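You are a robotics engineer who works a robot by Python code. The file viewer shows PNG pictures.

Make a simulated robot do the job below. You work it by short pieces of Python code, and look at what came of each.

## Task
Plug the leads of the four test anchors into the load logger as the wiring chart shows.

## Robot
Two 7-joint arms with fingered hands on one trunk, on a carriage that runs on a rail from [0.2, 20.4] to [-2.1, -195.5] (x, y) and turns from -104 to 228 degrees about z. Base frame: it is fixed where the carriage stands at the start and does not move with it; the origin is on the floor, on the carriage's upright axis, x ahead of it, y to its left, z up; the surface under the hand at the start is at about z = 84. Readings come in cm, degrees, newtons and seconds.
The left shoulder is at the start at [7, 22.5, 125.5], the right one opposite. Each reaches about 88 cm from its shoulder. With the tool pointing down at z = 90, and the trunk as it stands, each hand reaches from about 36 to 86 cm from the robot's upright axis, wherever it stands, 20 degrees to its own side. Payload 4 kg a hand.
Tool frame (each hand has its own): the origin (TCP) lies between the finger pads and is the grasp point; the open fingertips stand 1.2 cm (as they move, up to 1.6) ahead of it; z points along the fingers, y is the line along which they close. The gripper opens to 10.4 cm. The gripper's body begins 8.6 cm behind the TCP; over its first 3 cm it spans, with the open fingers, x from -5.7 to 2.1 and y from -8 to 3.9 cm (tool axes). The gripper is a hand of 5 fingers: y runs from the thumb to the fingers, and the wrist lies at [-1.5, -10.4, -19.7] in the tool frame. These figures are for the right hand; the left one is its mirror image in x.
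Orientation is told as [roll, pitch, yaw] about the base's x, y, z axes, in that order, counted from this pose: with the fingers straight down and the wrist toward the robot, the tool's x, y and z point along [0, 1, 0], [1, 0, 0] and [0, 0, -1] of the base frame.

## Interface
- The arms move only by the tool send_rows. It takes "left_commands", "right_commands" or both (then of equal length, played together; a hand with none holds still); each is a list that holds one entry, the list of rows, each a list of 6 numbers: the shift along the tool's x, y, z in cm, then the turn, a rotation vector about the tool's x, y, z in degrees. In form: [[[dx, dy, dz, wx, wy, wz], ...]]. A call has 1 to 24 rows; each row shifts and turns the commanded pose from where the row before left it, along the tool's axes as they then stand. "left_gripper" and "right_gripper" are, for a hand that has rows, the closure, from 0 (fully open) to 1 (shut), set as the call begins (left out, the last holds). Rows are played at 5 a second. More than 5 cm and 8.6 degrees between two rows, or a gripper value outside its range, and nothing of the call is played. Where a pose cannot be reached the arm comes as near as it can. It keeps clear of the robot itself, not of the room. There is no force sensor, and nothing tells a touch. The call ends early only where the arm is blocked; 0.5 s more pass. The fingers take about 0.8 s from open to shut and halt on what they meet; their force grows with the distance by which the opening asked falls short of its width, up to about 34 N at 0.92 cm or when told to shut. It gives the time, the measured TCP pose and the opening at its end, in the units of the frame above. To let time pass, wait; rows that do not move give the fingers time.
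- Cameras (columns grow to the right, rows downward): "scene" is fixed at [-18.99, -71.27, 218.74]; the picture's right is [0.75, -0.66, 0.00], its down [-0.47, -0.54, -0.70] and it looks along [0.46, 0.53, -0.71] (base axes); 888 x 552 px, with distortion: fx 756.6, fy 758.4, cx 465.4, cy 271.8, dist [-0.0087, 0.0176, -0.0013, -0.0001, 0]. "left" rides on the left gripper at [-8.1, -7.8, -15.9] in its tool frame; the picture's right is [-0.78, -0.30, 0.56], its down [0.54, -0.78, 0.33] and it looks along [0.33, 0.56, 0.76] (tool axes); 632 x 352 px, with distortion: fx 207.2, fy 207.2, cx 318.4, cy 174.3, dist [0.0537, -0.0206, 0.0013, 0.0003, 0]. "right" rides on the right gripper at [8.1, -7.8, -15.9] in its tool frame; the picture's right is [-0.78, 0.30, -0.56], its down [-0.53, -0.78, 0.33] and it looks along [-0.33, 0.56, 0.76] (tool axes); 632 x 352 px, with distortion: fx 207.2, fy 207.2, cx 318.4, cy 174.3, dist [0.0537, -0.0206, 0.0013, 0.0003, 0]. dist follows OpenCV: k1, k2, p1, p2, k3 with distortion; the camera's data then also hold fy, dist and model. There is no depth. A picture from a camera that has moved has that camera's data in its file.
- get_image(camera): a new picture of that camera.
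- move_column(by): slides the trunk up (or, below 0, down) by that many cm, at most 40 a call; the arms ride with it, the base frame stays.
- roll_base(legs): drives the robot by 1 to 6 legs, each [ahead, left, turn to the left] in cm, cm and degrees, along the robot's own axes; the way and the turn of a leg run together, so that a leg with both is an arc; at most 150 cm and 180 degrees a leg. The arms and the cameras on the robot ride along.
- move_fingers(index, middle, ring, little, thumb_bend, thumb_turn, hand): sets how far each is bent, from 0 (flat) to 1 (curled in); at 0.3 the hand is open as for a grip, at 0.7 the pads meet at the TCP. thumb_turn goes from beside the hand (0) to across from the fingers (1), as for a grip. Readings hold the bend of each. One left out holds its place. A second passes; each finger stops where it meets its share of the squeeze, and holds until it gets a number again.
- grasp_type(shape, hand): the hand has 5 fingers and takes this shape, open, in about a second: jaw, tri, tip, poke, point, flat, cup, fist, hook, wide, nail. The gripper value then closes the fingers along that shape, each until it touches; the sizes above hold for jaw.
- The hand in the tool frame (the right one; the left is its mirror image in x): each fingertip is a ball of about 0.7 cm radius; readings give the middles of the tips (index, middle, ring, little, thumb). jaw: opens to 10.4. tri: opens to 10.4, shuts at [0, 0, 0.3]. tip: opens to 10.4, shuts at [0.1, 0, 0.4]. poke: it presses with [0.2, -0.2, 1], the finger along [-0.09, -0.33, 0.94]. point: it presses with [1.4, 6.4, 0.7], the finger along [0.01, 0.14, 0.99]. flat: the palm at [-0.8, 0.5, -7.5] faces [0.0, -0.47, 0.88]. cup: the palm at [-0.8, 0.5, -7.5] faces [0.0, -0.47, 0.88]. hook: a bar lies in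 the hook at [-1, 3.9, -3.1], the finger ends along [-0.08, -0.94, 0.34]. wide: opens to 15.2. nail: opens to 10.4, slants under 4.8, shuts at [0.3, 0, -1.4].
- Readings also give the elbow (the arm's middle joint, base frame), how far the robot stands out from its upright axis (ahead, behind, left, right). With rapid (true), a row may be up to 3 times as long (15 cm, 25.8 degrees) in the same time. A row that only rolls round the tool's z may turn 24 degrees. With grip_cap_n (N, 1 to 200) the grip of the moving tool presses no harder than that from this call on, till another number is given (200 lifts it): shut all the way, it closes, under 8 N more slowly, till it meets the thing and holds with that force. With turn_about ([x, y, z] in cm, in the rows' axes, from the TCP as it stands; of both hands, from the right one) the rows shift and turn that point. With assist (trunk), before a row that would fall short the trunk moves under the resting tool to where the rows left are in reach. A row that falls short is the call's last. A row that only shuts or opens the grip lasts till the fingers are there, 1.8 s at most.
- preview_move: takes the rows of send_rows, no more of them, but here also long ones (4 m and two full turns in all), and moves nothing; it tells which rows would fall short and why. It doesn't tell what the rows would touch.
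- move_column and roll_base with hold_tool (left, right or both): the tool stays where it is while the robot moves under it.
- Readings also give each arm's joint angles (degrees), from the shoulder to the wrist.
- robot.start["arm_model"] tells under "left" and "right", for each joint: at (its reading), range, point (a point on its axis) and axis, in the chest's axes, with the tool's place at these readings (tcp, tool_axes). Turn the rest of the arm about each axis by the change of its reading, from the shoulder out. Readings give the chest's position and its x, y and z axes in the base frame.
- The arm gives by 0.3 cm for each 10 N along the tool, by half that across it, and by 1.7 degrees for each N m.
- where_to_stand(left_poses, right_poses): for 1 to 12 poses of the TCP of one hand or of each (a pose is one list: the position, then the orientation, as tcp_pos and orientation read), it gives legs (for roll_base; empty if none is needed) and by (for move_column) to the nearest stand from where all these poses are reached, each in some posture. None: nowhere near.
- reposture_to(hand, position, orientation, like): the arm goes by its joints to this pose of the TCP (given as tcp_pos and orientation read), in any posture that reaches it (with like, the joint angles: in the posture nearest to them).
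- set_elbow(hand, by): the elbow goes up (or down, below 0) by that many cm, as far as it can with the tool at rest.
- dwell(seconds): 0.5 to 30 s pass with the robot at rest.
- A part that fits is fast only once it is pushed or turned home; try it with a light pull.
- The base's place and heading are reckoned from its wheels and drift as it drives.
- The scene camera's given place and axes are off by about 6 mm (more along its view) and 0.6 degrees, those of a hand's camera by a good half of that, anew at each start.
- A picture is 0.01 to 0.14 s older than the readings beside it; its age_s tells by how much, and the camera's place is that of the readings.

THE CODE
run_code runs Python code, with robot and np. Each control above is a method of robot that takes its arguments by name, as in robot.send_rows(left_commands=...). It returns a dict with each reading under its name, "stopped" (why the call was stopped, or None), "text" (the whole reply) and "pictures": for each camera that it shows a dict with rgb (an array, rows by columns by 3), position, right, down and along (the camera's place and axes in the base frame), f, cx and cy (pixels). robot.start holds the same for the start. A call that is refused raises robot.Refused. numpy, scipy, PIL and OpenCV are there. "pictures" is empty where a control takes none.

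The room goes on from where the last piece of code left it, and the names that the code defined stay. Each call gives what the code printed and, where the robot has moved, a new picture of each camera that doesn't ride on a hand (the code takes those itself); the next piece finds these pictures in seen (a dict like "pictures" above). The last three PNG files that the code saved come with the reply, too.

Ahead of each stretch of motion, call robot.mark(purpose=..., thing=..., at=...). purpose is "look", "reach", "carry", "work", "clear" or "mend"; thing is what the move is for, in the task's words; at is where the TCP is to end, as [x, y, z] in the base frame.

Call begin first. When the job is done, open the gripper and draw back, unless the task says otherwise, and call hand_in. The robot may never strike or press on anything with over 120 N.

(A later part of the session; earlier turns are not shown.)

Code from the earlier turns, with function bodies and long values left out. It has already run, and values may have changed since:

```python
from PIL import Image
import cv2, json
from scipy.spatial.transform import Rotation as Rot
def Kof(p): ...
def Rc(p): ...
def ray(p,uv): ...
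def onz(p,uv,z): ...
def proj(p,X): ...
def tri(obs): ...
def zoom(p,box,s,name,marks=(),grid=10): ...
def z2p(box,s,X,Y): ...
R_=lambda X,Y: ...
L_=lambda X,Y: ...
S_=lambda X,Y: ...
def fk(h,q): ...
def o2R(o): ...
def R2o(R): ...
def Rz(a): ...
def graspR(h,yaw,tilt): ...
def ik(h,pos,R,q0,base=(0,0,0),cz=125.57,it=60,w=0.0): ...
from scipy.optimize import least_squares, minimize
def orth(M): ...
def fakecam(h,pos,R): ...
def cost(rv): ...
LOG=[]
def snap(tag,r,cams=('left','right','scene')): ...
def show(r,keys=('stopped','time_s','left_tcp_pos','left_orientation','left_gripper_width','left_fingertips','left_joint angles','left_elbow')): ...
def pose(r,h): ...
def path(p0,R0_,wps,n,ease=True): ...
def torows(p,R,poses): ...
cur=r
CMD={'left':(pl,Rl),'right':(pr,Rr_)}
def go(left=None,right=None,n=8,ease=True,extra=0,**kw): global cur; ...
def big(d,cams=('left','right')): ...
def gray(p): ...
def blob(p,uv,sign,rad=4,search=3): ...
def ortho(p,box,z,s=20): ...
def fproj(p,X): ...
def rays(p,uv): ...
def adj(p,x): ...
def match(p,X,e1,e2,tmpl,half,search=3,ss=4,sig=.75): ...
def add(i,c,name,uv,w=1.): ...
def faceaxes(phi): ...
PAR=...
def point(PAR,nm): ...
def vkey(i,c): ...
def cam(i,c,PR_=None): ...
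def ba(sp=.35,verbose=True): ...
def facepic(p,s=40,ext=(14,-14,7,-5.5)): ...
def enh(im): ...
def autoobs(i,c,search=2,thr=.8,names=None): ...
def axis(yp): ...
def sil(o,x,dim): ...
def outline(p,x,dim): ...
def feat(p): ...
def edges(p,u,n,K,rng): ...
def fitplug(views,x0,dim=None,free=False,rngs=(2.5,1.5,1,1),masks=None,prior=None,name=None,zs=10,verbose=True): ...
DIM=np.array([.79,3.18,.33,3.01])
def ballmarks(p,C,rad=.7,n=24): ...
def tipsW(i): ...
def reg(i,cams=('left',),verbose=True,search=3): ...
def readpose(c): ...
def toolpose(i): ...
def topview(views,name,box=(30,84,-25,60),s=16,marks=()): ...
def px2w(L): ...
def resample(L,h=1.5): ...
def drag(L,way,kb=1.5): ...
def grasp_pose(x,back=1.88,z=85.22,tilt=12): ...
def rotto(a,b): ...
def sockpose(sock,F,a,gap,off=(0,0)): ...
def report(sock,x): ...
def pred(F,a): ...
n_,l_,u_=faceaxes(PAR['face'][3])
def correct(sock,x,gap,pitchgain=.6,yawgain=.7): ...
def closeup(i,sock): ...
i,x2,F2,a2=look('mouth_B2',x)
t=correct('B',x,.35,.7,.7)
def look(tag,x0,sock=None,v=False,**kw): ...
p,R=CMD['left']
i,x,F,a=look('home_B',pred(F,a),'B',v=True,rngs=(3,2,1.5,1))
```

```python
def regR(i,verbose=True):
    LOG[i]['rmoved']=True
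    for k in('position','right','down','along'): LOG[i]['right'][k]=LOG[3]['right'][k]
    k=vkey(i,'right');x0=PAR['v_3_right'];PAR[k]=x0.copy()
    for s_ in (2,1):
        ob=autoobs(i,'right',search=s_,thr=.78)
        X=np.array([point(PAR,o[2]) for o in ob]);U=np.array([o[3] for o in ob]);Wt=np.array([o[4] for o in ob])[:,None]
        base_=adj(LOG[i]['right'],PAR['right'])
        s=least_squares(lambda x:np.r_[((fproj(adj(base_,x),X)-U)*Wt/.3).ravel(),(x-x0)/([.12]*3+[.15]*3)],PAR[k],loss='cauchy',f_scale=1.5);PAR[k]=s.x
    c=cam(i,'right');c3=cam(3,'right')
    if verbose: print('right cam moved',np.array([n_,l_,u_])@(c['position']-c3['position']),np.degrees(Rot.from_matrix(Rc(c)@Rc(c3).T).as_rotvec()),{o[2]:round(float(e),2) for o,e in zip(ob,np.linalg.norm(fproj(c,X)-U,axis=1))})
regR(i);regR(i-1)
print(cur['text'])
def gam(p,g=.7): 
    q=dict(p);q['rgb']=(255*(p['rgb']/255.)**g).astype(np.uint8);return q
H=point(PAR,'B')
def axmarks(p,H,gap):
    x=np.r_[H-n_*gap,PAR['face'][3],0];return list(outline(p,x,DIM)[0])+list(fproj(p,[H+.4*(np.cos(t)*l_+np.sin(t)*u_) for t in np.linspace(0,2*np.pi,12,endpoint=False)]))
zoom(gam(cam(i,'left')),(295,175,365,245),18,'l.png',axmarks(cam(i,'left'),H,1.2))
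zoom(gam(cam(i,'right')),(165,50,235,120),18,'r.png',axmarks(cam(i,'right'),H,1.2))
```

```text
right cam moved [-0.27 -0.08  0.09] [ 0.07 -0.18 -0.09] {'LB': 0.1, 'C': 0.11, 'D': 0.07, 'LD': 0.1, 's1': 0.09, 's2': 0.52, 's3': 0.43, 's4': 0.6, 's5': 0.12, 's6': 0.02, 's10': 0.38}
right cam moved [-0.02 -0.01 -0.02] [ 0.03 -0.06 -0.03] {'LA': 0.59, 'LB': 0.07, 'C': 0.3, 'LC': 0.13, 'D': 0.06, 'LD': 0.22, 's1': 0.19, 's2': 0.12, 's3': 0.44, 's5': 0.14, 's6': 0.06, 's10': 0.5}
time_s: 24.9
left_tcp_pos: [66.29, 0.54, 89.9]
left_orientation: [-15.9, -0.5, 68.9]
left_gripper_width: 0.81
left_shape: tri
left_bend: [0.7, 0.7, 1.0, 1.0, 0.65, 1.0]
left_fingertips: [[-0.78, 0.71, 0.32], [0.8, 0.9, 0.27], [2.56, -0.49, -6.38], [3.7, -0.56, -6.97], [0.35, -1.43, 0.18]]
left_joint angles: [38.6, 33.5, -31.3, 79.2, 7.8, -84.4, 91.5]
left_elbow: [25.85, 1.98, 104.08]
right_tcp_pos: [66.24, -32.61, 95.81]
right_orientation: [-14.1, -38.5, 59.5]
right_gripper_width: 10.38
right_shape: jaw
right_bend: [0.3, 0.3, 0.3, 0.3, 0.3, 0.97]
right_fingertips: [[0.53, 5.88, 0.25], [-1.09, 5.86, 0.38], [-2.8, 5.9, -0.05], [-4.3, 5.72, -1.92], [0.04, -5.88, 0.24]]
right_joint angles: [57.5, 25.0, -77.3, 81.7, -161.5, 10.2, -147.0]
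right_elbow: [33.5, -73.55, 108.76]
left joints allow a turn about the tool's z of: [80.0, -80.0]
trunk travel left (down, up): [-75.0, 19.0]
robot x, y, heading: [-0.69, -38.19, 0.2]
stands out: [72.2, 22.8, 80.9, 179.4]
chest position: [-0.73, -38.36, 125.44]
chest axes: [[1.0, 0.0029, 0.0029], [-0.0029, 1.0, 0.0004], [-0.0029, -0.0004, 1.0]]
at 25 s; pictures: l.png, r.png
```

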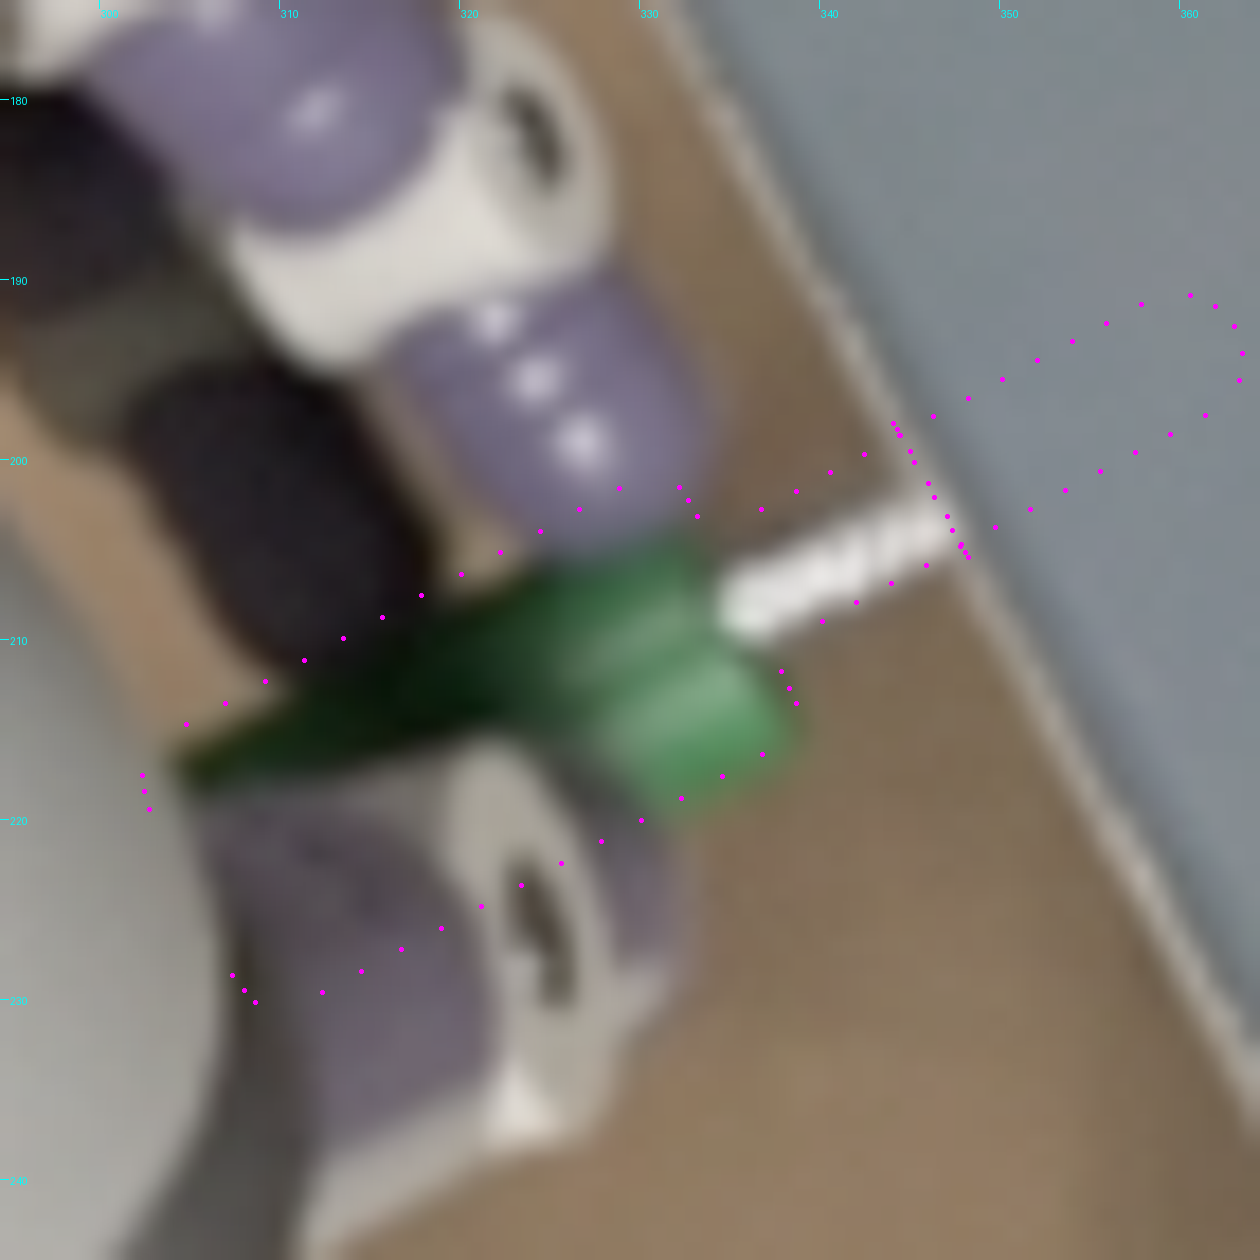

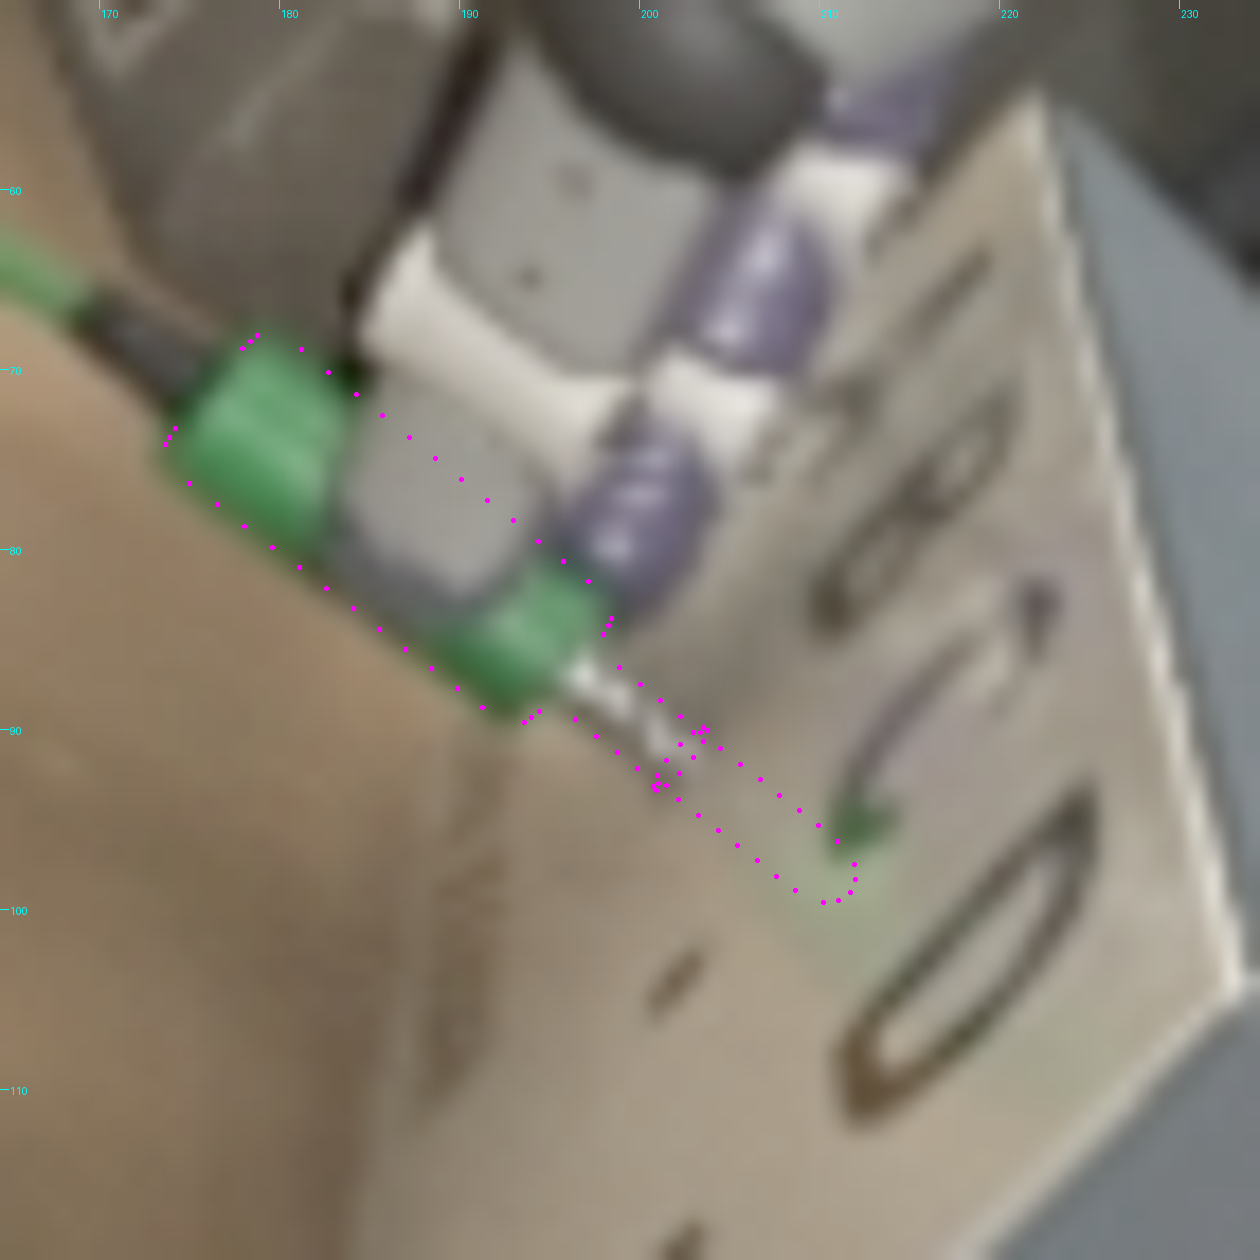

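```python
j=[k for k,e in enumerate(LOG) if e['tag']=='mouth_B3'][0]
p,R=toolpose(j)
def toolmarks(c,p,R):
    M=[]
    for xx in(-1.5,-2.,-2.5):
        for zz,yy in((0.3,1.),(-1.2,1.8),(-3.5,3.0),(-5.5,3.6),(-7.5,3.8)): M.append(fproj(c,p+R@np.array([xx,yy,zz]))[0])
    return M
zoom(gam(cam(j,'left')),(230,110,370,260),9,'l.png',toolmarks(cam(j,'left'),p,R))
zoom(gam(cam(j,'right')),(140,0,250,110),12,'r.png',toolmarks(cam(j,'right'),p,R))
```

```text
at 25 s; pictures: l.png, r.png
```

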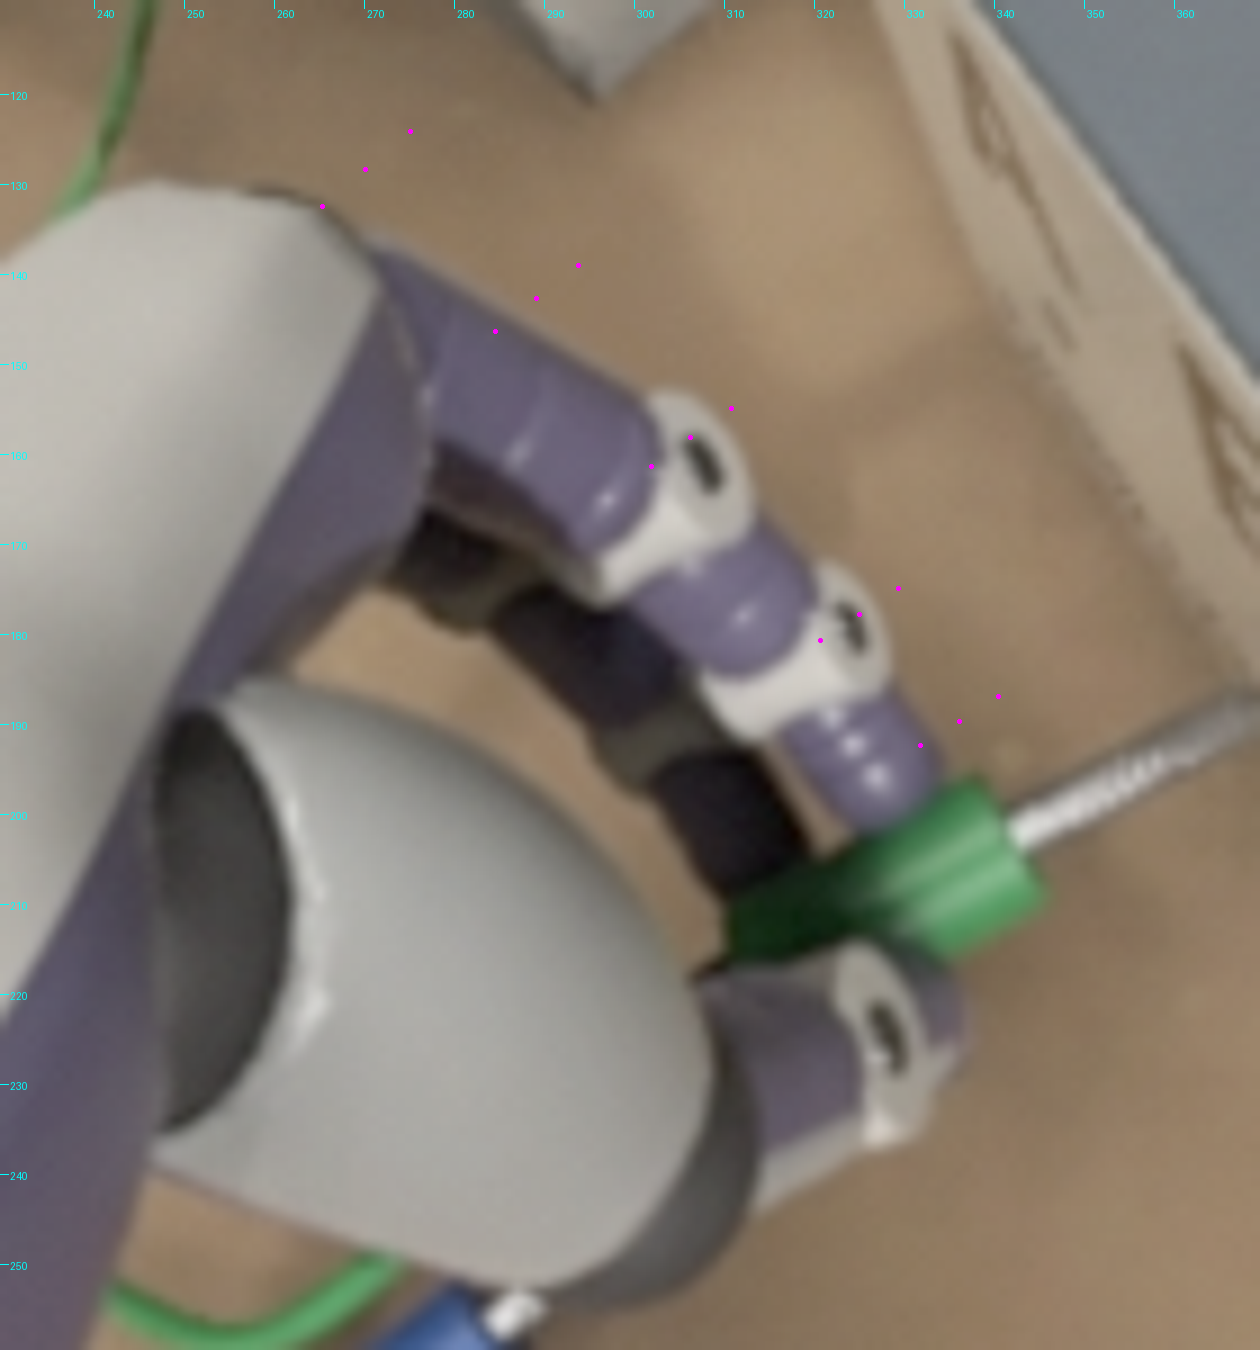

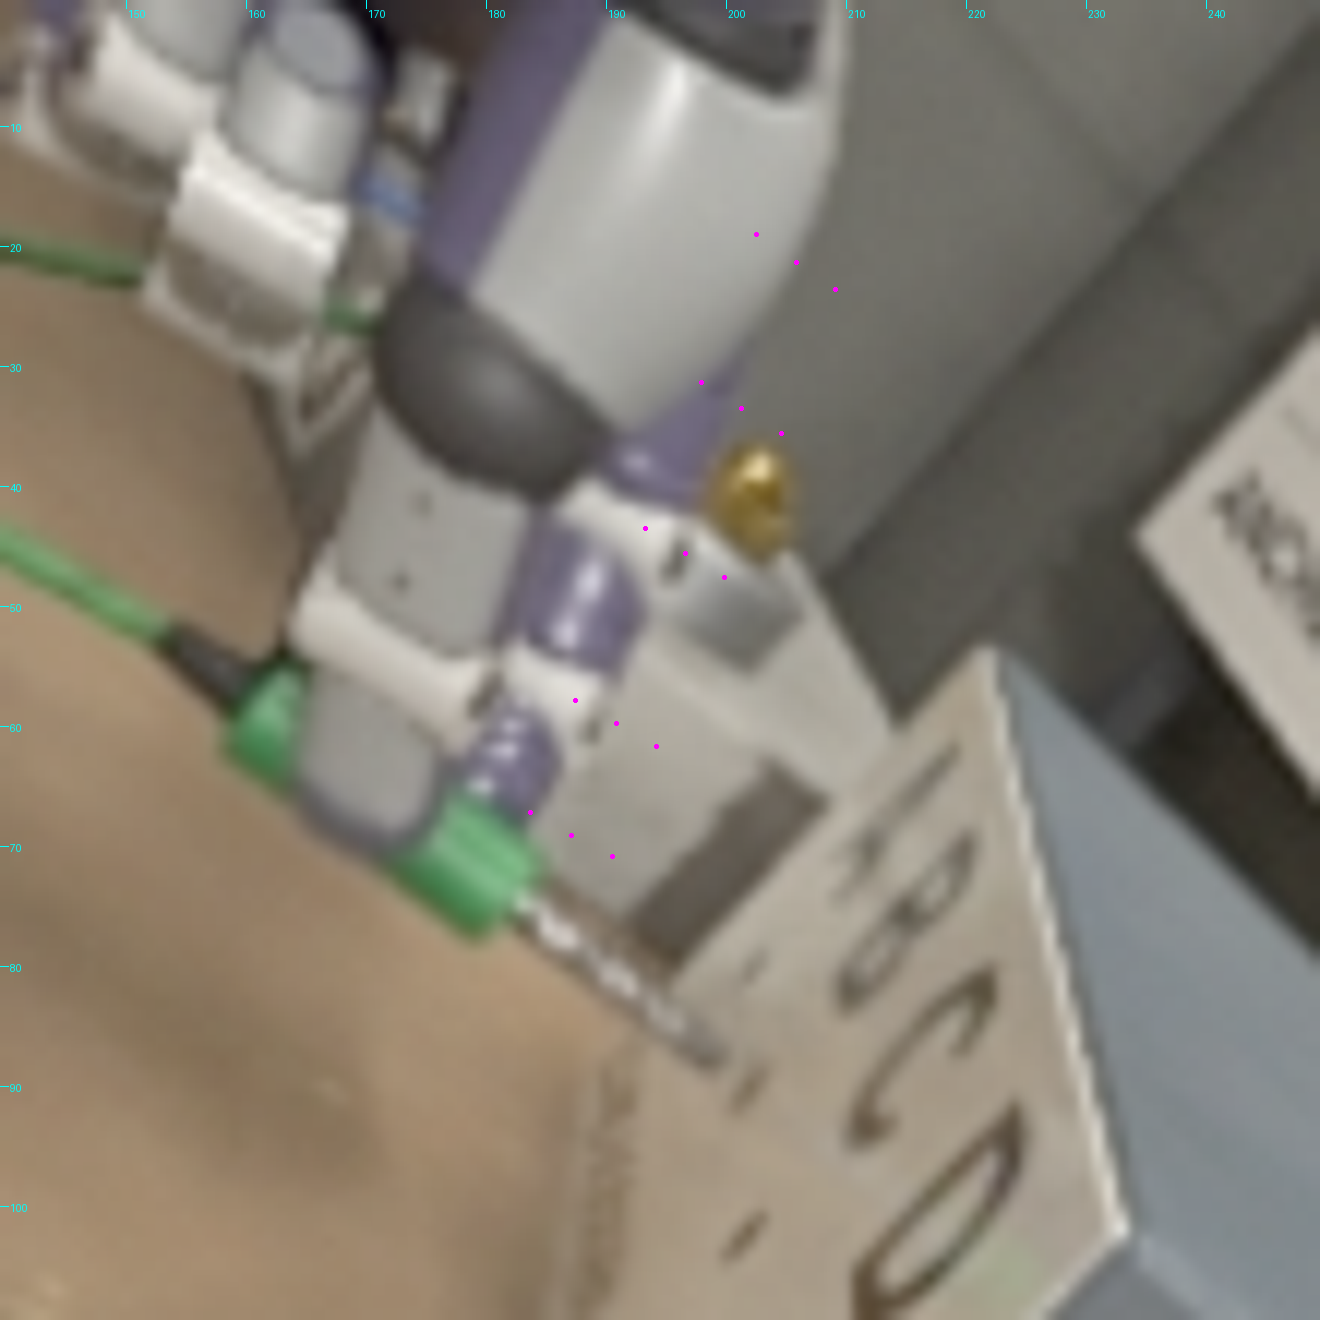

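```python
OFF=n_*.08-l_*.25+u_*.13   # true pose minus commanded pose
def regrip_pose(sock,gap,back=2.15,up=.3,tilt=8):
    return point(PAR,sock)-n_*(gap+back)+l_*.2+u_*up-OFF,graspR('left',PAR['face'][3]-1,tilt)
robot.mark(purpose='mend',thing='grip the green plug of anchor 4 anew, it slid in the fingers',at=[float(v) for v in regrip_pose('B',1.2)[0]])
p,R=CMD['left']
go(left=[(p-n_*.5,R)],n=1,left_gripper=0.72)
go(left=[regrip_pose('B',1.2)],n=3)
look0=look
def look(tag,x0,sock=None,**kw):
    global snap
    s0=snap
    def s1(*a_,**k_):
        d=s0(*a_,**k_);regR(len(LOG)-1,verbose=False);return d
    snap=s1
    try: out=look0(tag,x0,sock,**kw)
    finally: snap=s0
    print('trunk pushed (in,left,up)',np.array([n_,l_,u_])@(cam(out[0],'right')['position']-cam(3,'right')['position']),cur['chest position'])
    return out
def onaxis(sock,gap): return np.r_[point(PAR,sock)-n_*gap,PAR['face'][3],0]
i,x,F,a=look('regrip_B',onaxis('B',1.2),'B',v=True,rngs=(3,2,1.5,1));print((tipsW(i)-x[:3])@np.array([n_,l_,u_]).T)
```

```text
left cmd [66.39  0.66 89.48] meas [66.22  0.66 89.69] diff [-0.17 -0.    0.21] rot [ 0.22 -0.09 -0.09]
stopped None t 25.6 w 1.83 tips [[-0.88, 1.28, 0.33], [0.99, 1.29, 0.31], [2.56, -0.51, -6.31], [3.66, -0.64, -6.92], [0.32, -1.9, 0.32]] q [38.0, 33.9, -31.1, 79.8, 7.9, -84.1, 91.7] elb [25.33, 2.32, 103.59] [33.5, -73.55, 108.76]
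left cmd [65.42  0.95 89.11] meas [65.24  0.87 89.22] diff [-0.18 -0.08  0.11] rot [-0.03 -0.1   0.12]
stopped None t 26.6 w 2.98 tips [[-0.86, 2.21, 0.42], [0.86, 2.2, 0.36], [2.47, -0.66, -5.46], [3.64, -0.79, -6.2], [0.1, -2.32, 0.3]] q [41.9, 31.1, -32.9, 75.1, 6.9, -92.4, 90.1] elb [27.35, 0.89, 104.18] [33.5, -73.55, 108.76]
reg left [ 0.13 -0.04  0.01  0.02  0.04 -0.03] {'s3': 0.07}
right shift px [-0.07 -0.06] 11
scene shift px [-0.09  0.02] 7
tool [65.43  0.72 89.24] vs cmd (in,left,up) [ 0.07 -0.22  0.13] rot [-0.01 -0.19  0.06] nobs 1
plug [ 67.32  -0.31  88.99 -23.87   2.35] sd [0.01 0.04 0.03 1.05 0.86] n 44 med 0.2635507665380159
in hand: front [-2.06 -0.43  0.55] yaw/pitch in tool [-6.94  5.82]
tip (in,left,up) [ 1.73 -0.65  0.17] front [-1.25 -0.23  0.05] yaw err -7.85 pitch 2.35
trunk pushed (in,left,up) [ 0.04  0.   -0.04] [-0.35, -38.43, 125.33]
[[-1.16  2.66 -0.04]
 [-2.87  2.68 -0.23]
 [-2.2  -1.85 -0.06]]
at 27 s; pictures: scene, p.png, c.png
```

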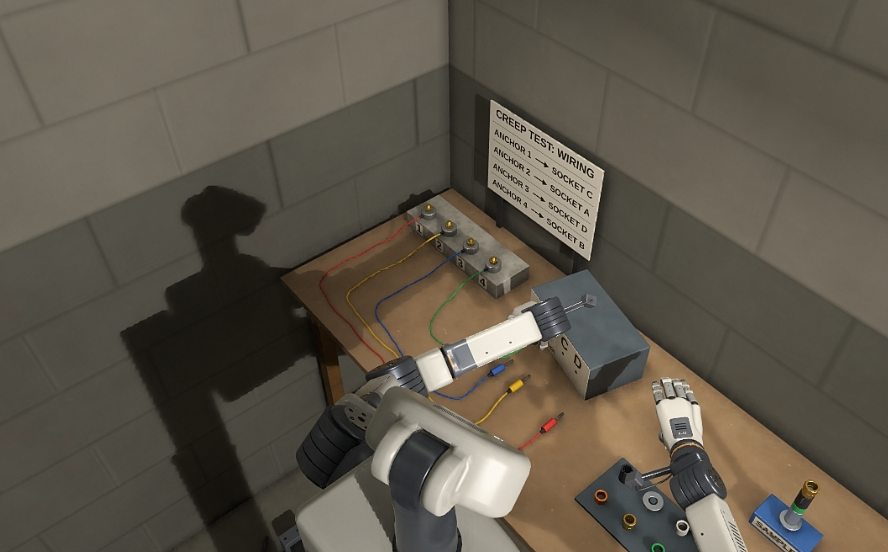

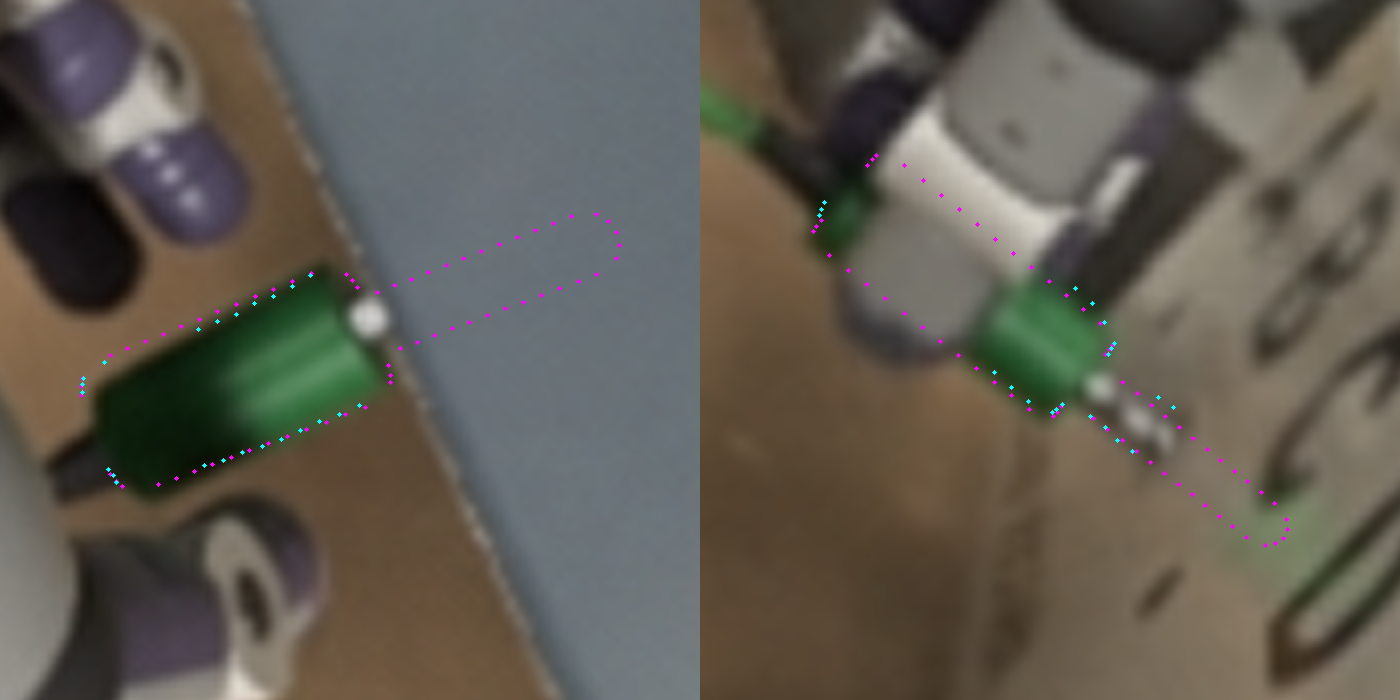

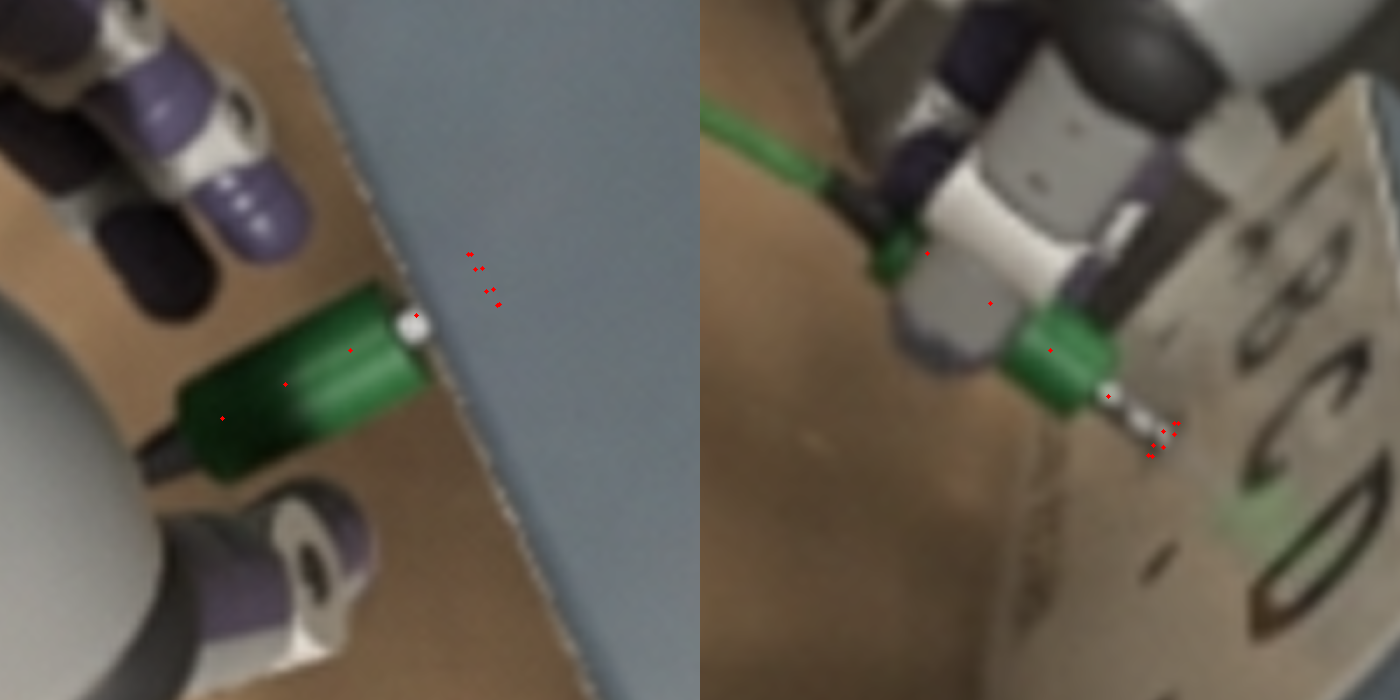

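```python
robot.mark(purpose='work',thing='press green plug of anchor 4 home in socket B',at=[float(v) for v in regrip_pose('B',0)[0]])
go(left=[CMD['left']],n=1,left_gripper=1.0,grip_cap_n=34)
i,x,F,a=look('regrip_B2',onaxis('B',1.2),'B',rngs=(2,1.5,1));print(cur['left_bend'])
p,R=CMD['left']
go(left=[(p+n_*1.1,R)],n=4)
i,x,F,a=look('push_B2',onaxis('B',1.0),'B',rngs=(3,2,1.5,1));print(cur['left_bend'])
def strip(idx,sock,name='s.png'):
    H=point(PAR,sock);tl=[]
    for j in idx:
        p=cam(j,'right');q=fproj(p,H-n_*1.8)[0];sc=10*np.linalg.norm(H-p['position'])/45;M=np.array([[sc,0,250-sc*q[0]],[0,sc,250-sc*q[1]]])
        t=cv2.warpAffine(gam(p,.8)['rgb'],M,(500,500),flags=cv2.INTER_CUBIC)
        for k in np.arange(0,5.1,.5):
            for uu in((-1.25,-1.15,-1.05) if k%1==0 else (-1.25,)):
                cv2.circle(t,tuple(np.round(M@np.r_[fproj(p,H-n_*k+u_*uu)[0],1]).astype(int).tolist()),1,(0,255,255),-1)
        for q in fproj(p,[H+.8*(np.cos(t_)*l_+np.sin(t_)*u_) for t_ in np.linspace(0,2*np.pi,16,endpoint=False)]): cv2.circle(t,tuple(np.round(M@np.r_[q,1]).astype(int).tolist()),1,(255,0,255),-1)
        cv2.putText(t,LOG[j]['tag'],(5,20),0,.6,(255,255,255),1);tl.append(t)
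    Image.fromarray(np.hstack(tl)).save(name)
strip([i-2,i-1,i],'B')
```

```text
left cmd [65.42  0.95 89.11] meas [65.25  0.86 89.34] diff [-0.17 -0.09  0.23] rot [-0.03 -0.1   0.12]
stopped None t 27.9 w 1.08 tips [[-0.76, 0.77, 0.39], [0.82, 0.8, 0.37], [2.55, -0.73, -5.71], [3.62, -0.75, -6.29], [-0.01, -1.68, 0.25]] q [41.9, 31.2, -32.9, 75.0, 6.9, -92.4, 90.1] elb [27.31, 1.06, 104.6] [33.5, -73.55, 108.76]
tool [65.44  0.78 89.26] vs cmd (in,left,up) [ 0.07 -0.15  0.14] rot [ 0.   -0.21  0.07] nobs 1
plug [ 67.27  -0.26  89.06 -17.49   1.62] sd [0.02 0.03 0.02 1.39 1.05] n 33 med 0.1539386716710399
in hand: front [-2.01 -0.46  0.48] yaw/pitch in tool [-0.54  6.58]
tip (in,left,up) [ 1.7  -0.27  0.21] front [-1.31 -0.2   0.12] yaw err -1.47 pitch 1.62
trunk pushed (in,left,up) [-0.03  0.   -0.01] [-0.37, -38.4, 125.33]
[0.69, 0.69, 0.96, 0.97, 0.62, 1.0]
left cmd [66.47  0.64 89.11] meas [65.51  1.03 89.2 ] diff [-0.96  0.39  0.09] rot [0.21 0.35 0.62]
stopped None t 29.2 w 0.44 tips [[-0.99, 0.59, 0.31], [0.87, 0.61, 0.4], [2.57, -0.54, -6.48], [3.77, -0.58, -6.98], [0.1, -1.66, 0.33]] q [43.2, 30.1, -33.2, 72.3, 6.4, -92.2, 89.7] elb [28.11, 0.17, 104.68] [33.55, -73.17, 108.74]
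tool [65.64  0.93 89.25] vs cmd (in,left,up) [-0.89  0.05  0.14] rot [0.16 0.38 0.64] nobs 0
plug [ 67.43  -0.14  88.98 -16.5    1.53] sd [0.02 0.04 0.03 1.83 0.95] n 31 med 0.15524804789509025
in hand: front [-1.97 -0.52  0.54] yaw/pitch in tool [-0.11  6.09]
tip (in,left,up) [ 1.82 -0.06  0.12] front [-1.19 -0.04  0.04] yaw err -0.48 pitch 1.53
trunk pushed (in,left,up) [-0.28  0.    0.15] [-0.72, -38.27, 125.48]
[0.7, 0.7, 1.0, 1.0, 0.62, 1.0]
at 29 s; pictures: scene, p.png, c.png, s.png
```

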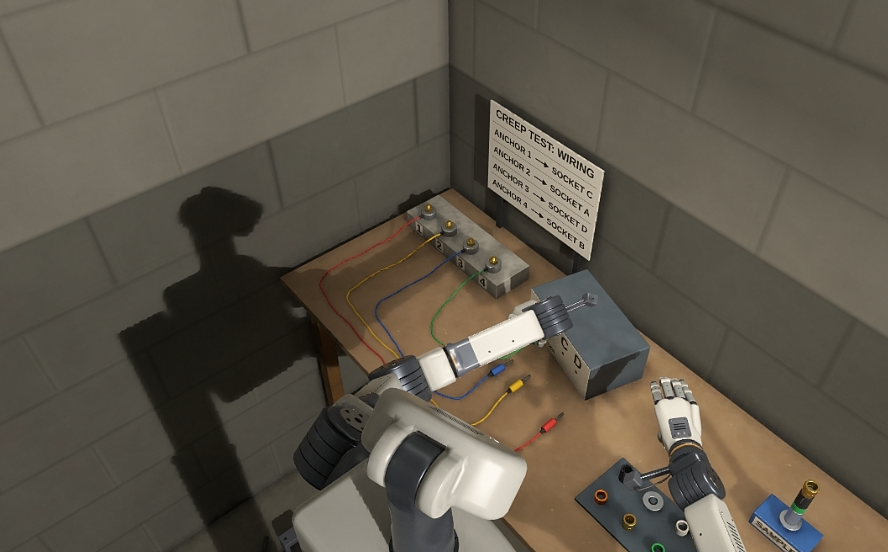

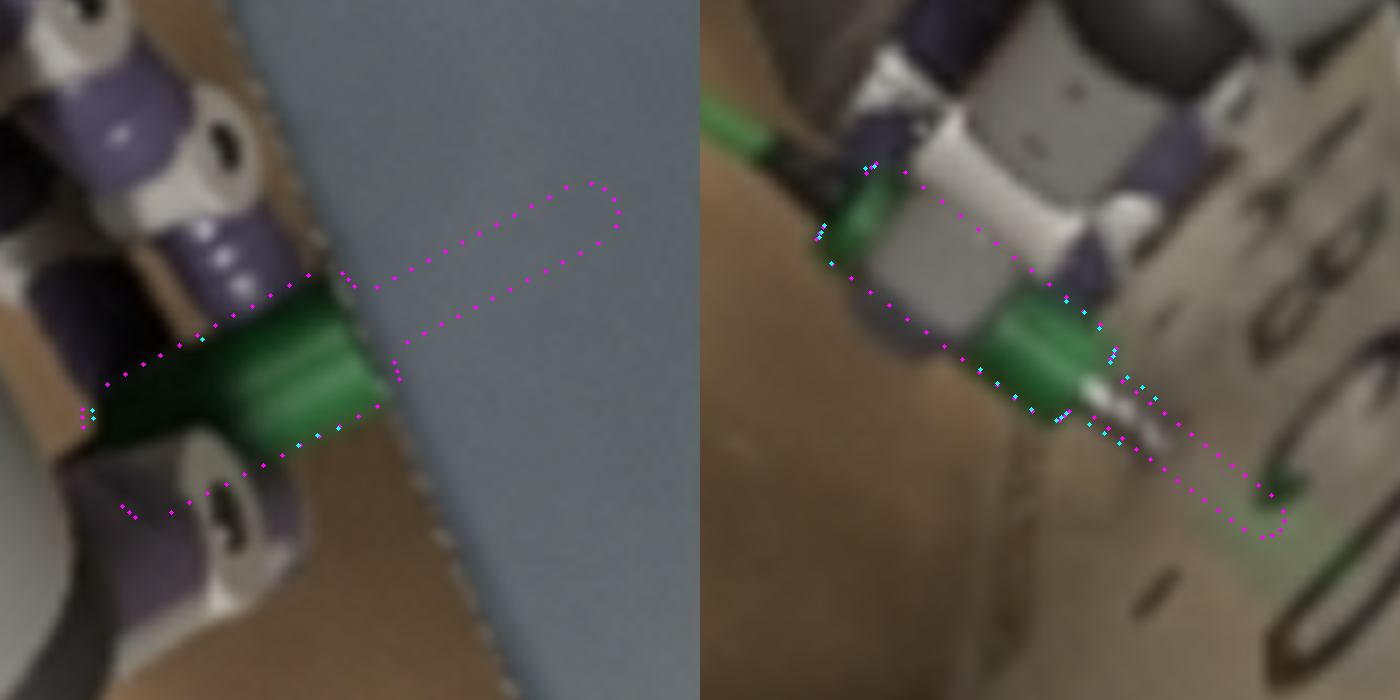

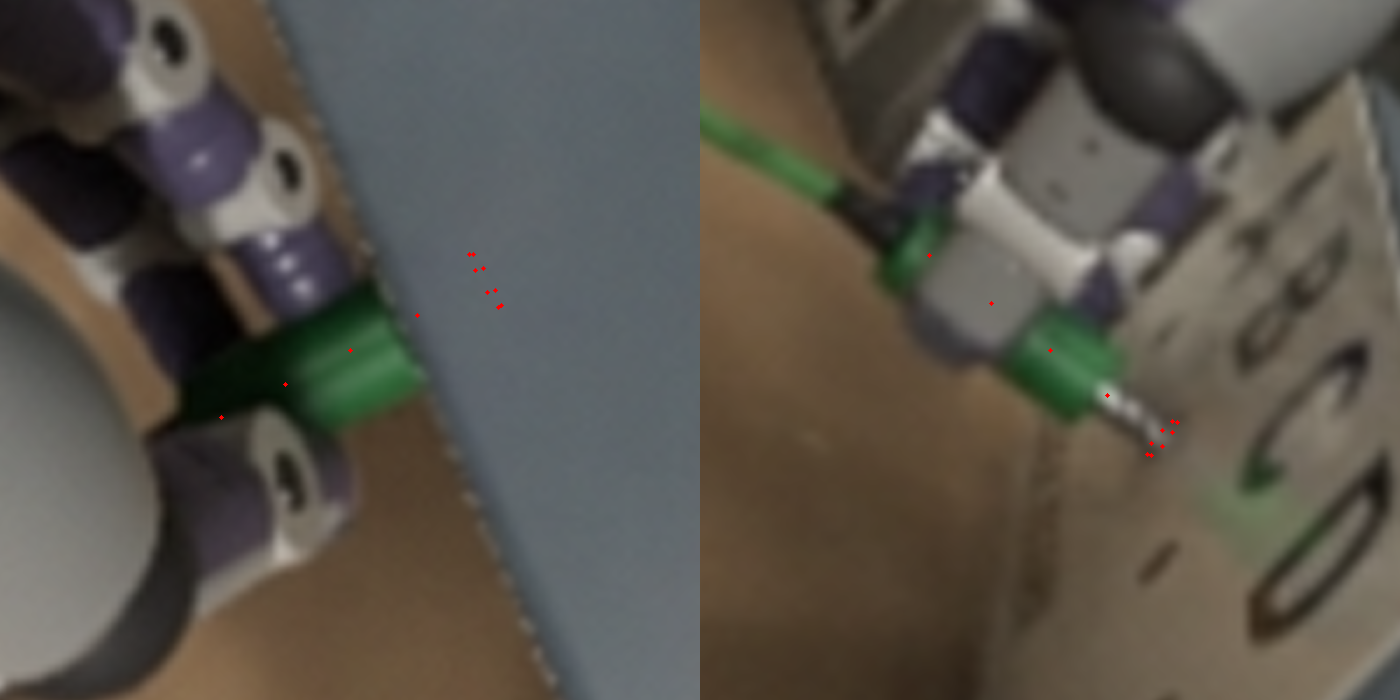

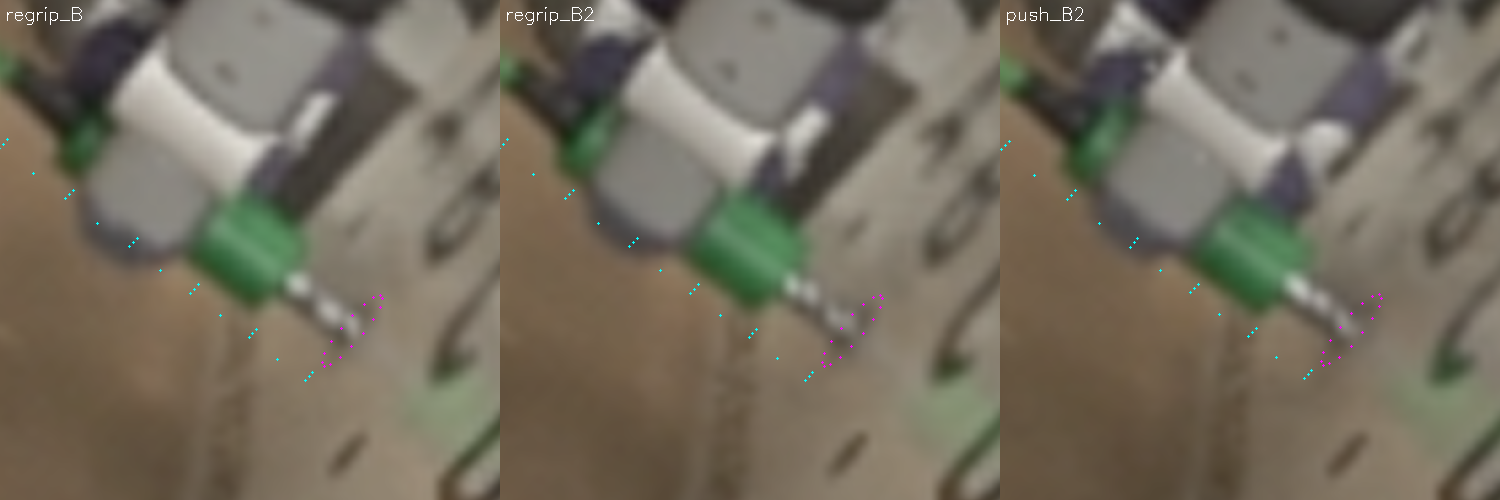

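```python
robot.mark(purpose='work',thing='light pull on green plug of anchor 4 to check it holds',at=[float(v) for v in p-n_*.3])
go(left=[(p-n_*.35,R)],n=3)
i,x,F,a=look('pull_B',onaxis('B',1.3),'B',rngs=(3,2,1.5,1));print(cur['left_bend'])
strip([i-2,i-1,i],'B')
```

```text
left cmd [65.08  1.04 89.11] meas [65.39  1.03 89.32] diff [ 0.31 -0.01  0.21] rot [-0.15 -0.48  0.02]
stopped None t 30.1 w 0.44 tips [[-0.99, 0.73, 0.29], [0.87, 0.61, 0.4], [2.57, -0.54, -6.48], [3.78, -0.53, -7.06], [-0.06, -1.73, 0.31]] q [41.7, 31.2, -32.5, 75.2, 6.6, -92.2, 90.1] elb [27.29, 0.88, 104.43] [33.68, -73.02, 108.59]
tool [65.48  0.81 89.23] vs cmd (in,left,up) [ 0.45 -0.11  0.12] rot [ 0.1  -0.56  0.18] nobs 1
plug [ 67.4   -0.24  88.97 -16.25   0.02] sd [0.02 0.03 0.04 1.53 1.04] n 34 med 0.2134469020613642
in hand: front [-2.08 -0.45  0.58] yaw/pitch in tool [0.6  8.54]
tip (in,left,up) [ 1.82 -0.15  0.03] front [-1.19 -0.14  0.03] yaw err -0.23 pitch 0.02
trunk pushed (in,left,up) [ 0.05 -0.02 -0.06] [-0.29, -38.27, 125.42]
[0.7, 0.7, 1.0, 1.0, 0.63, 1.0]
at 30 s; pictures: scene, p.png, c.png, s.png
```

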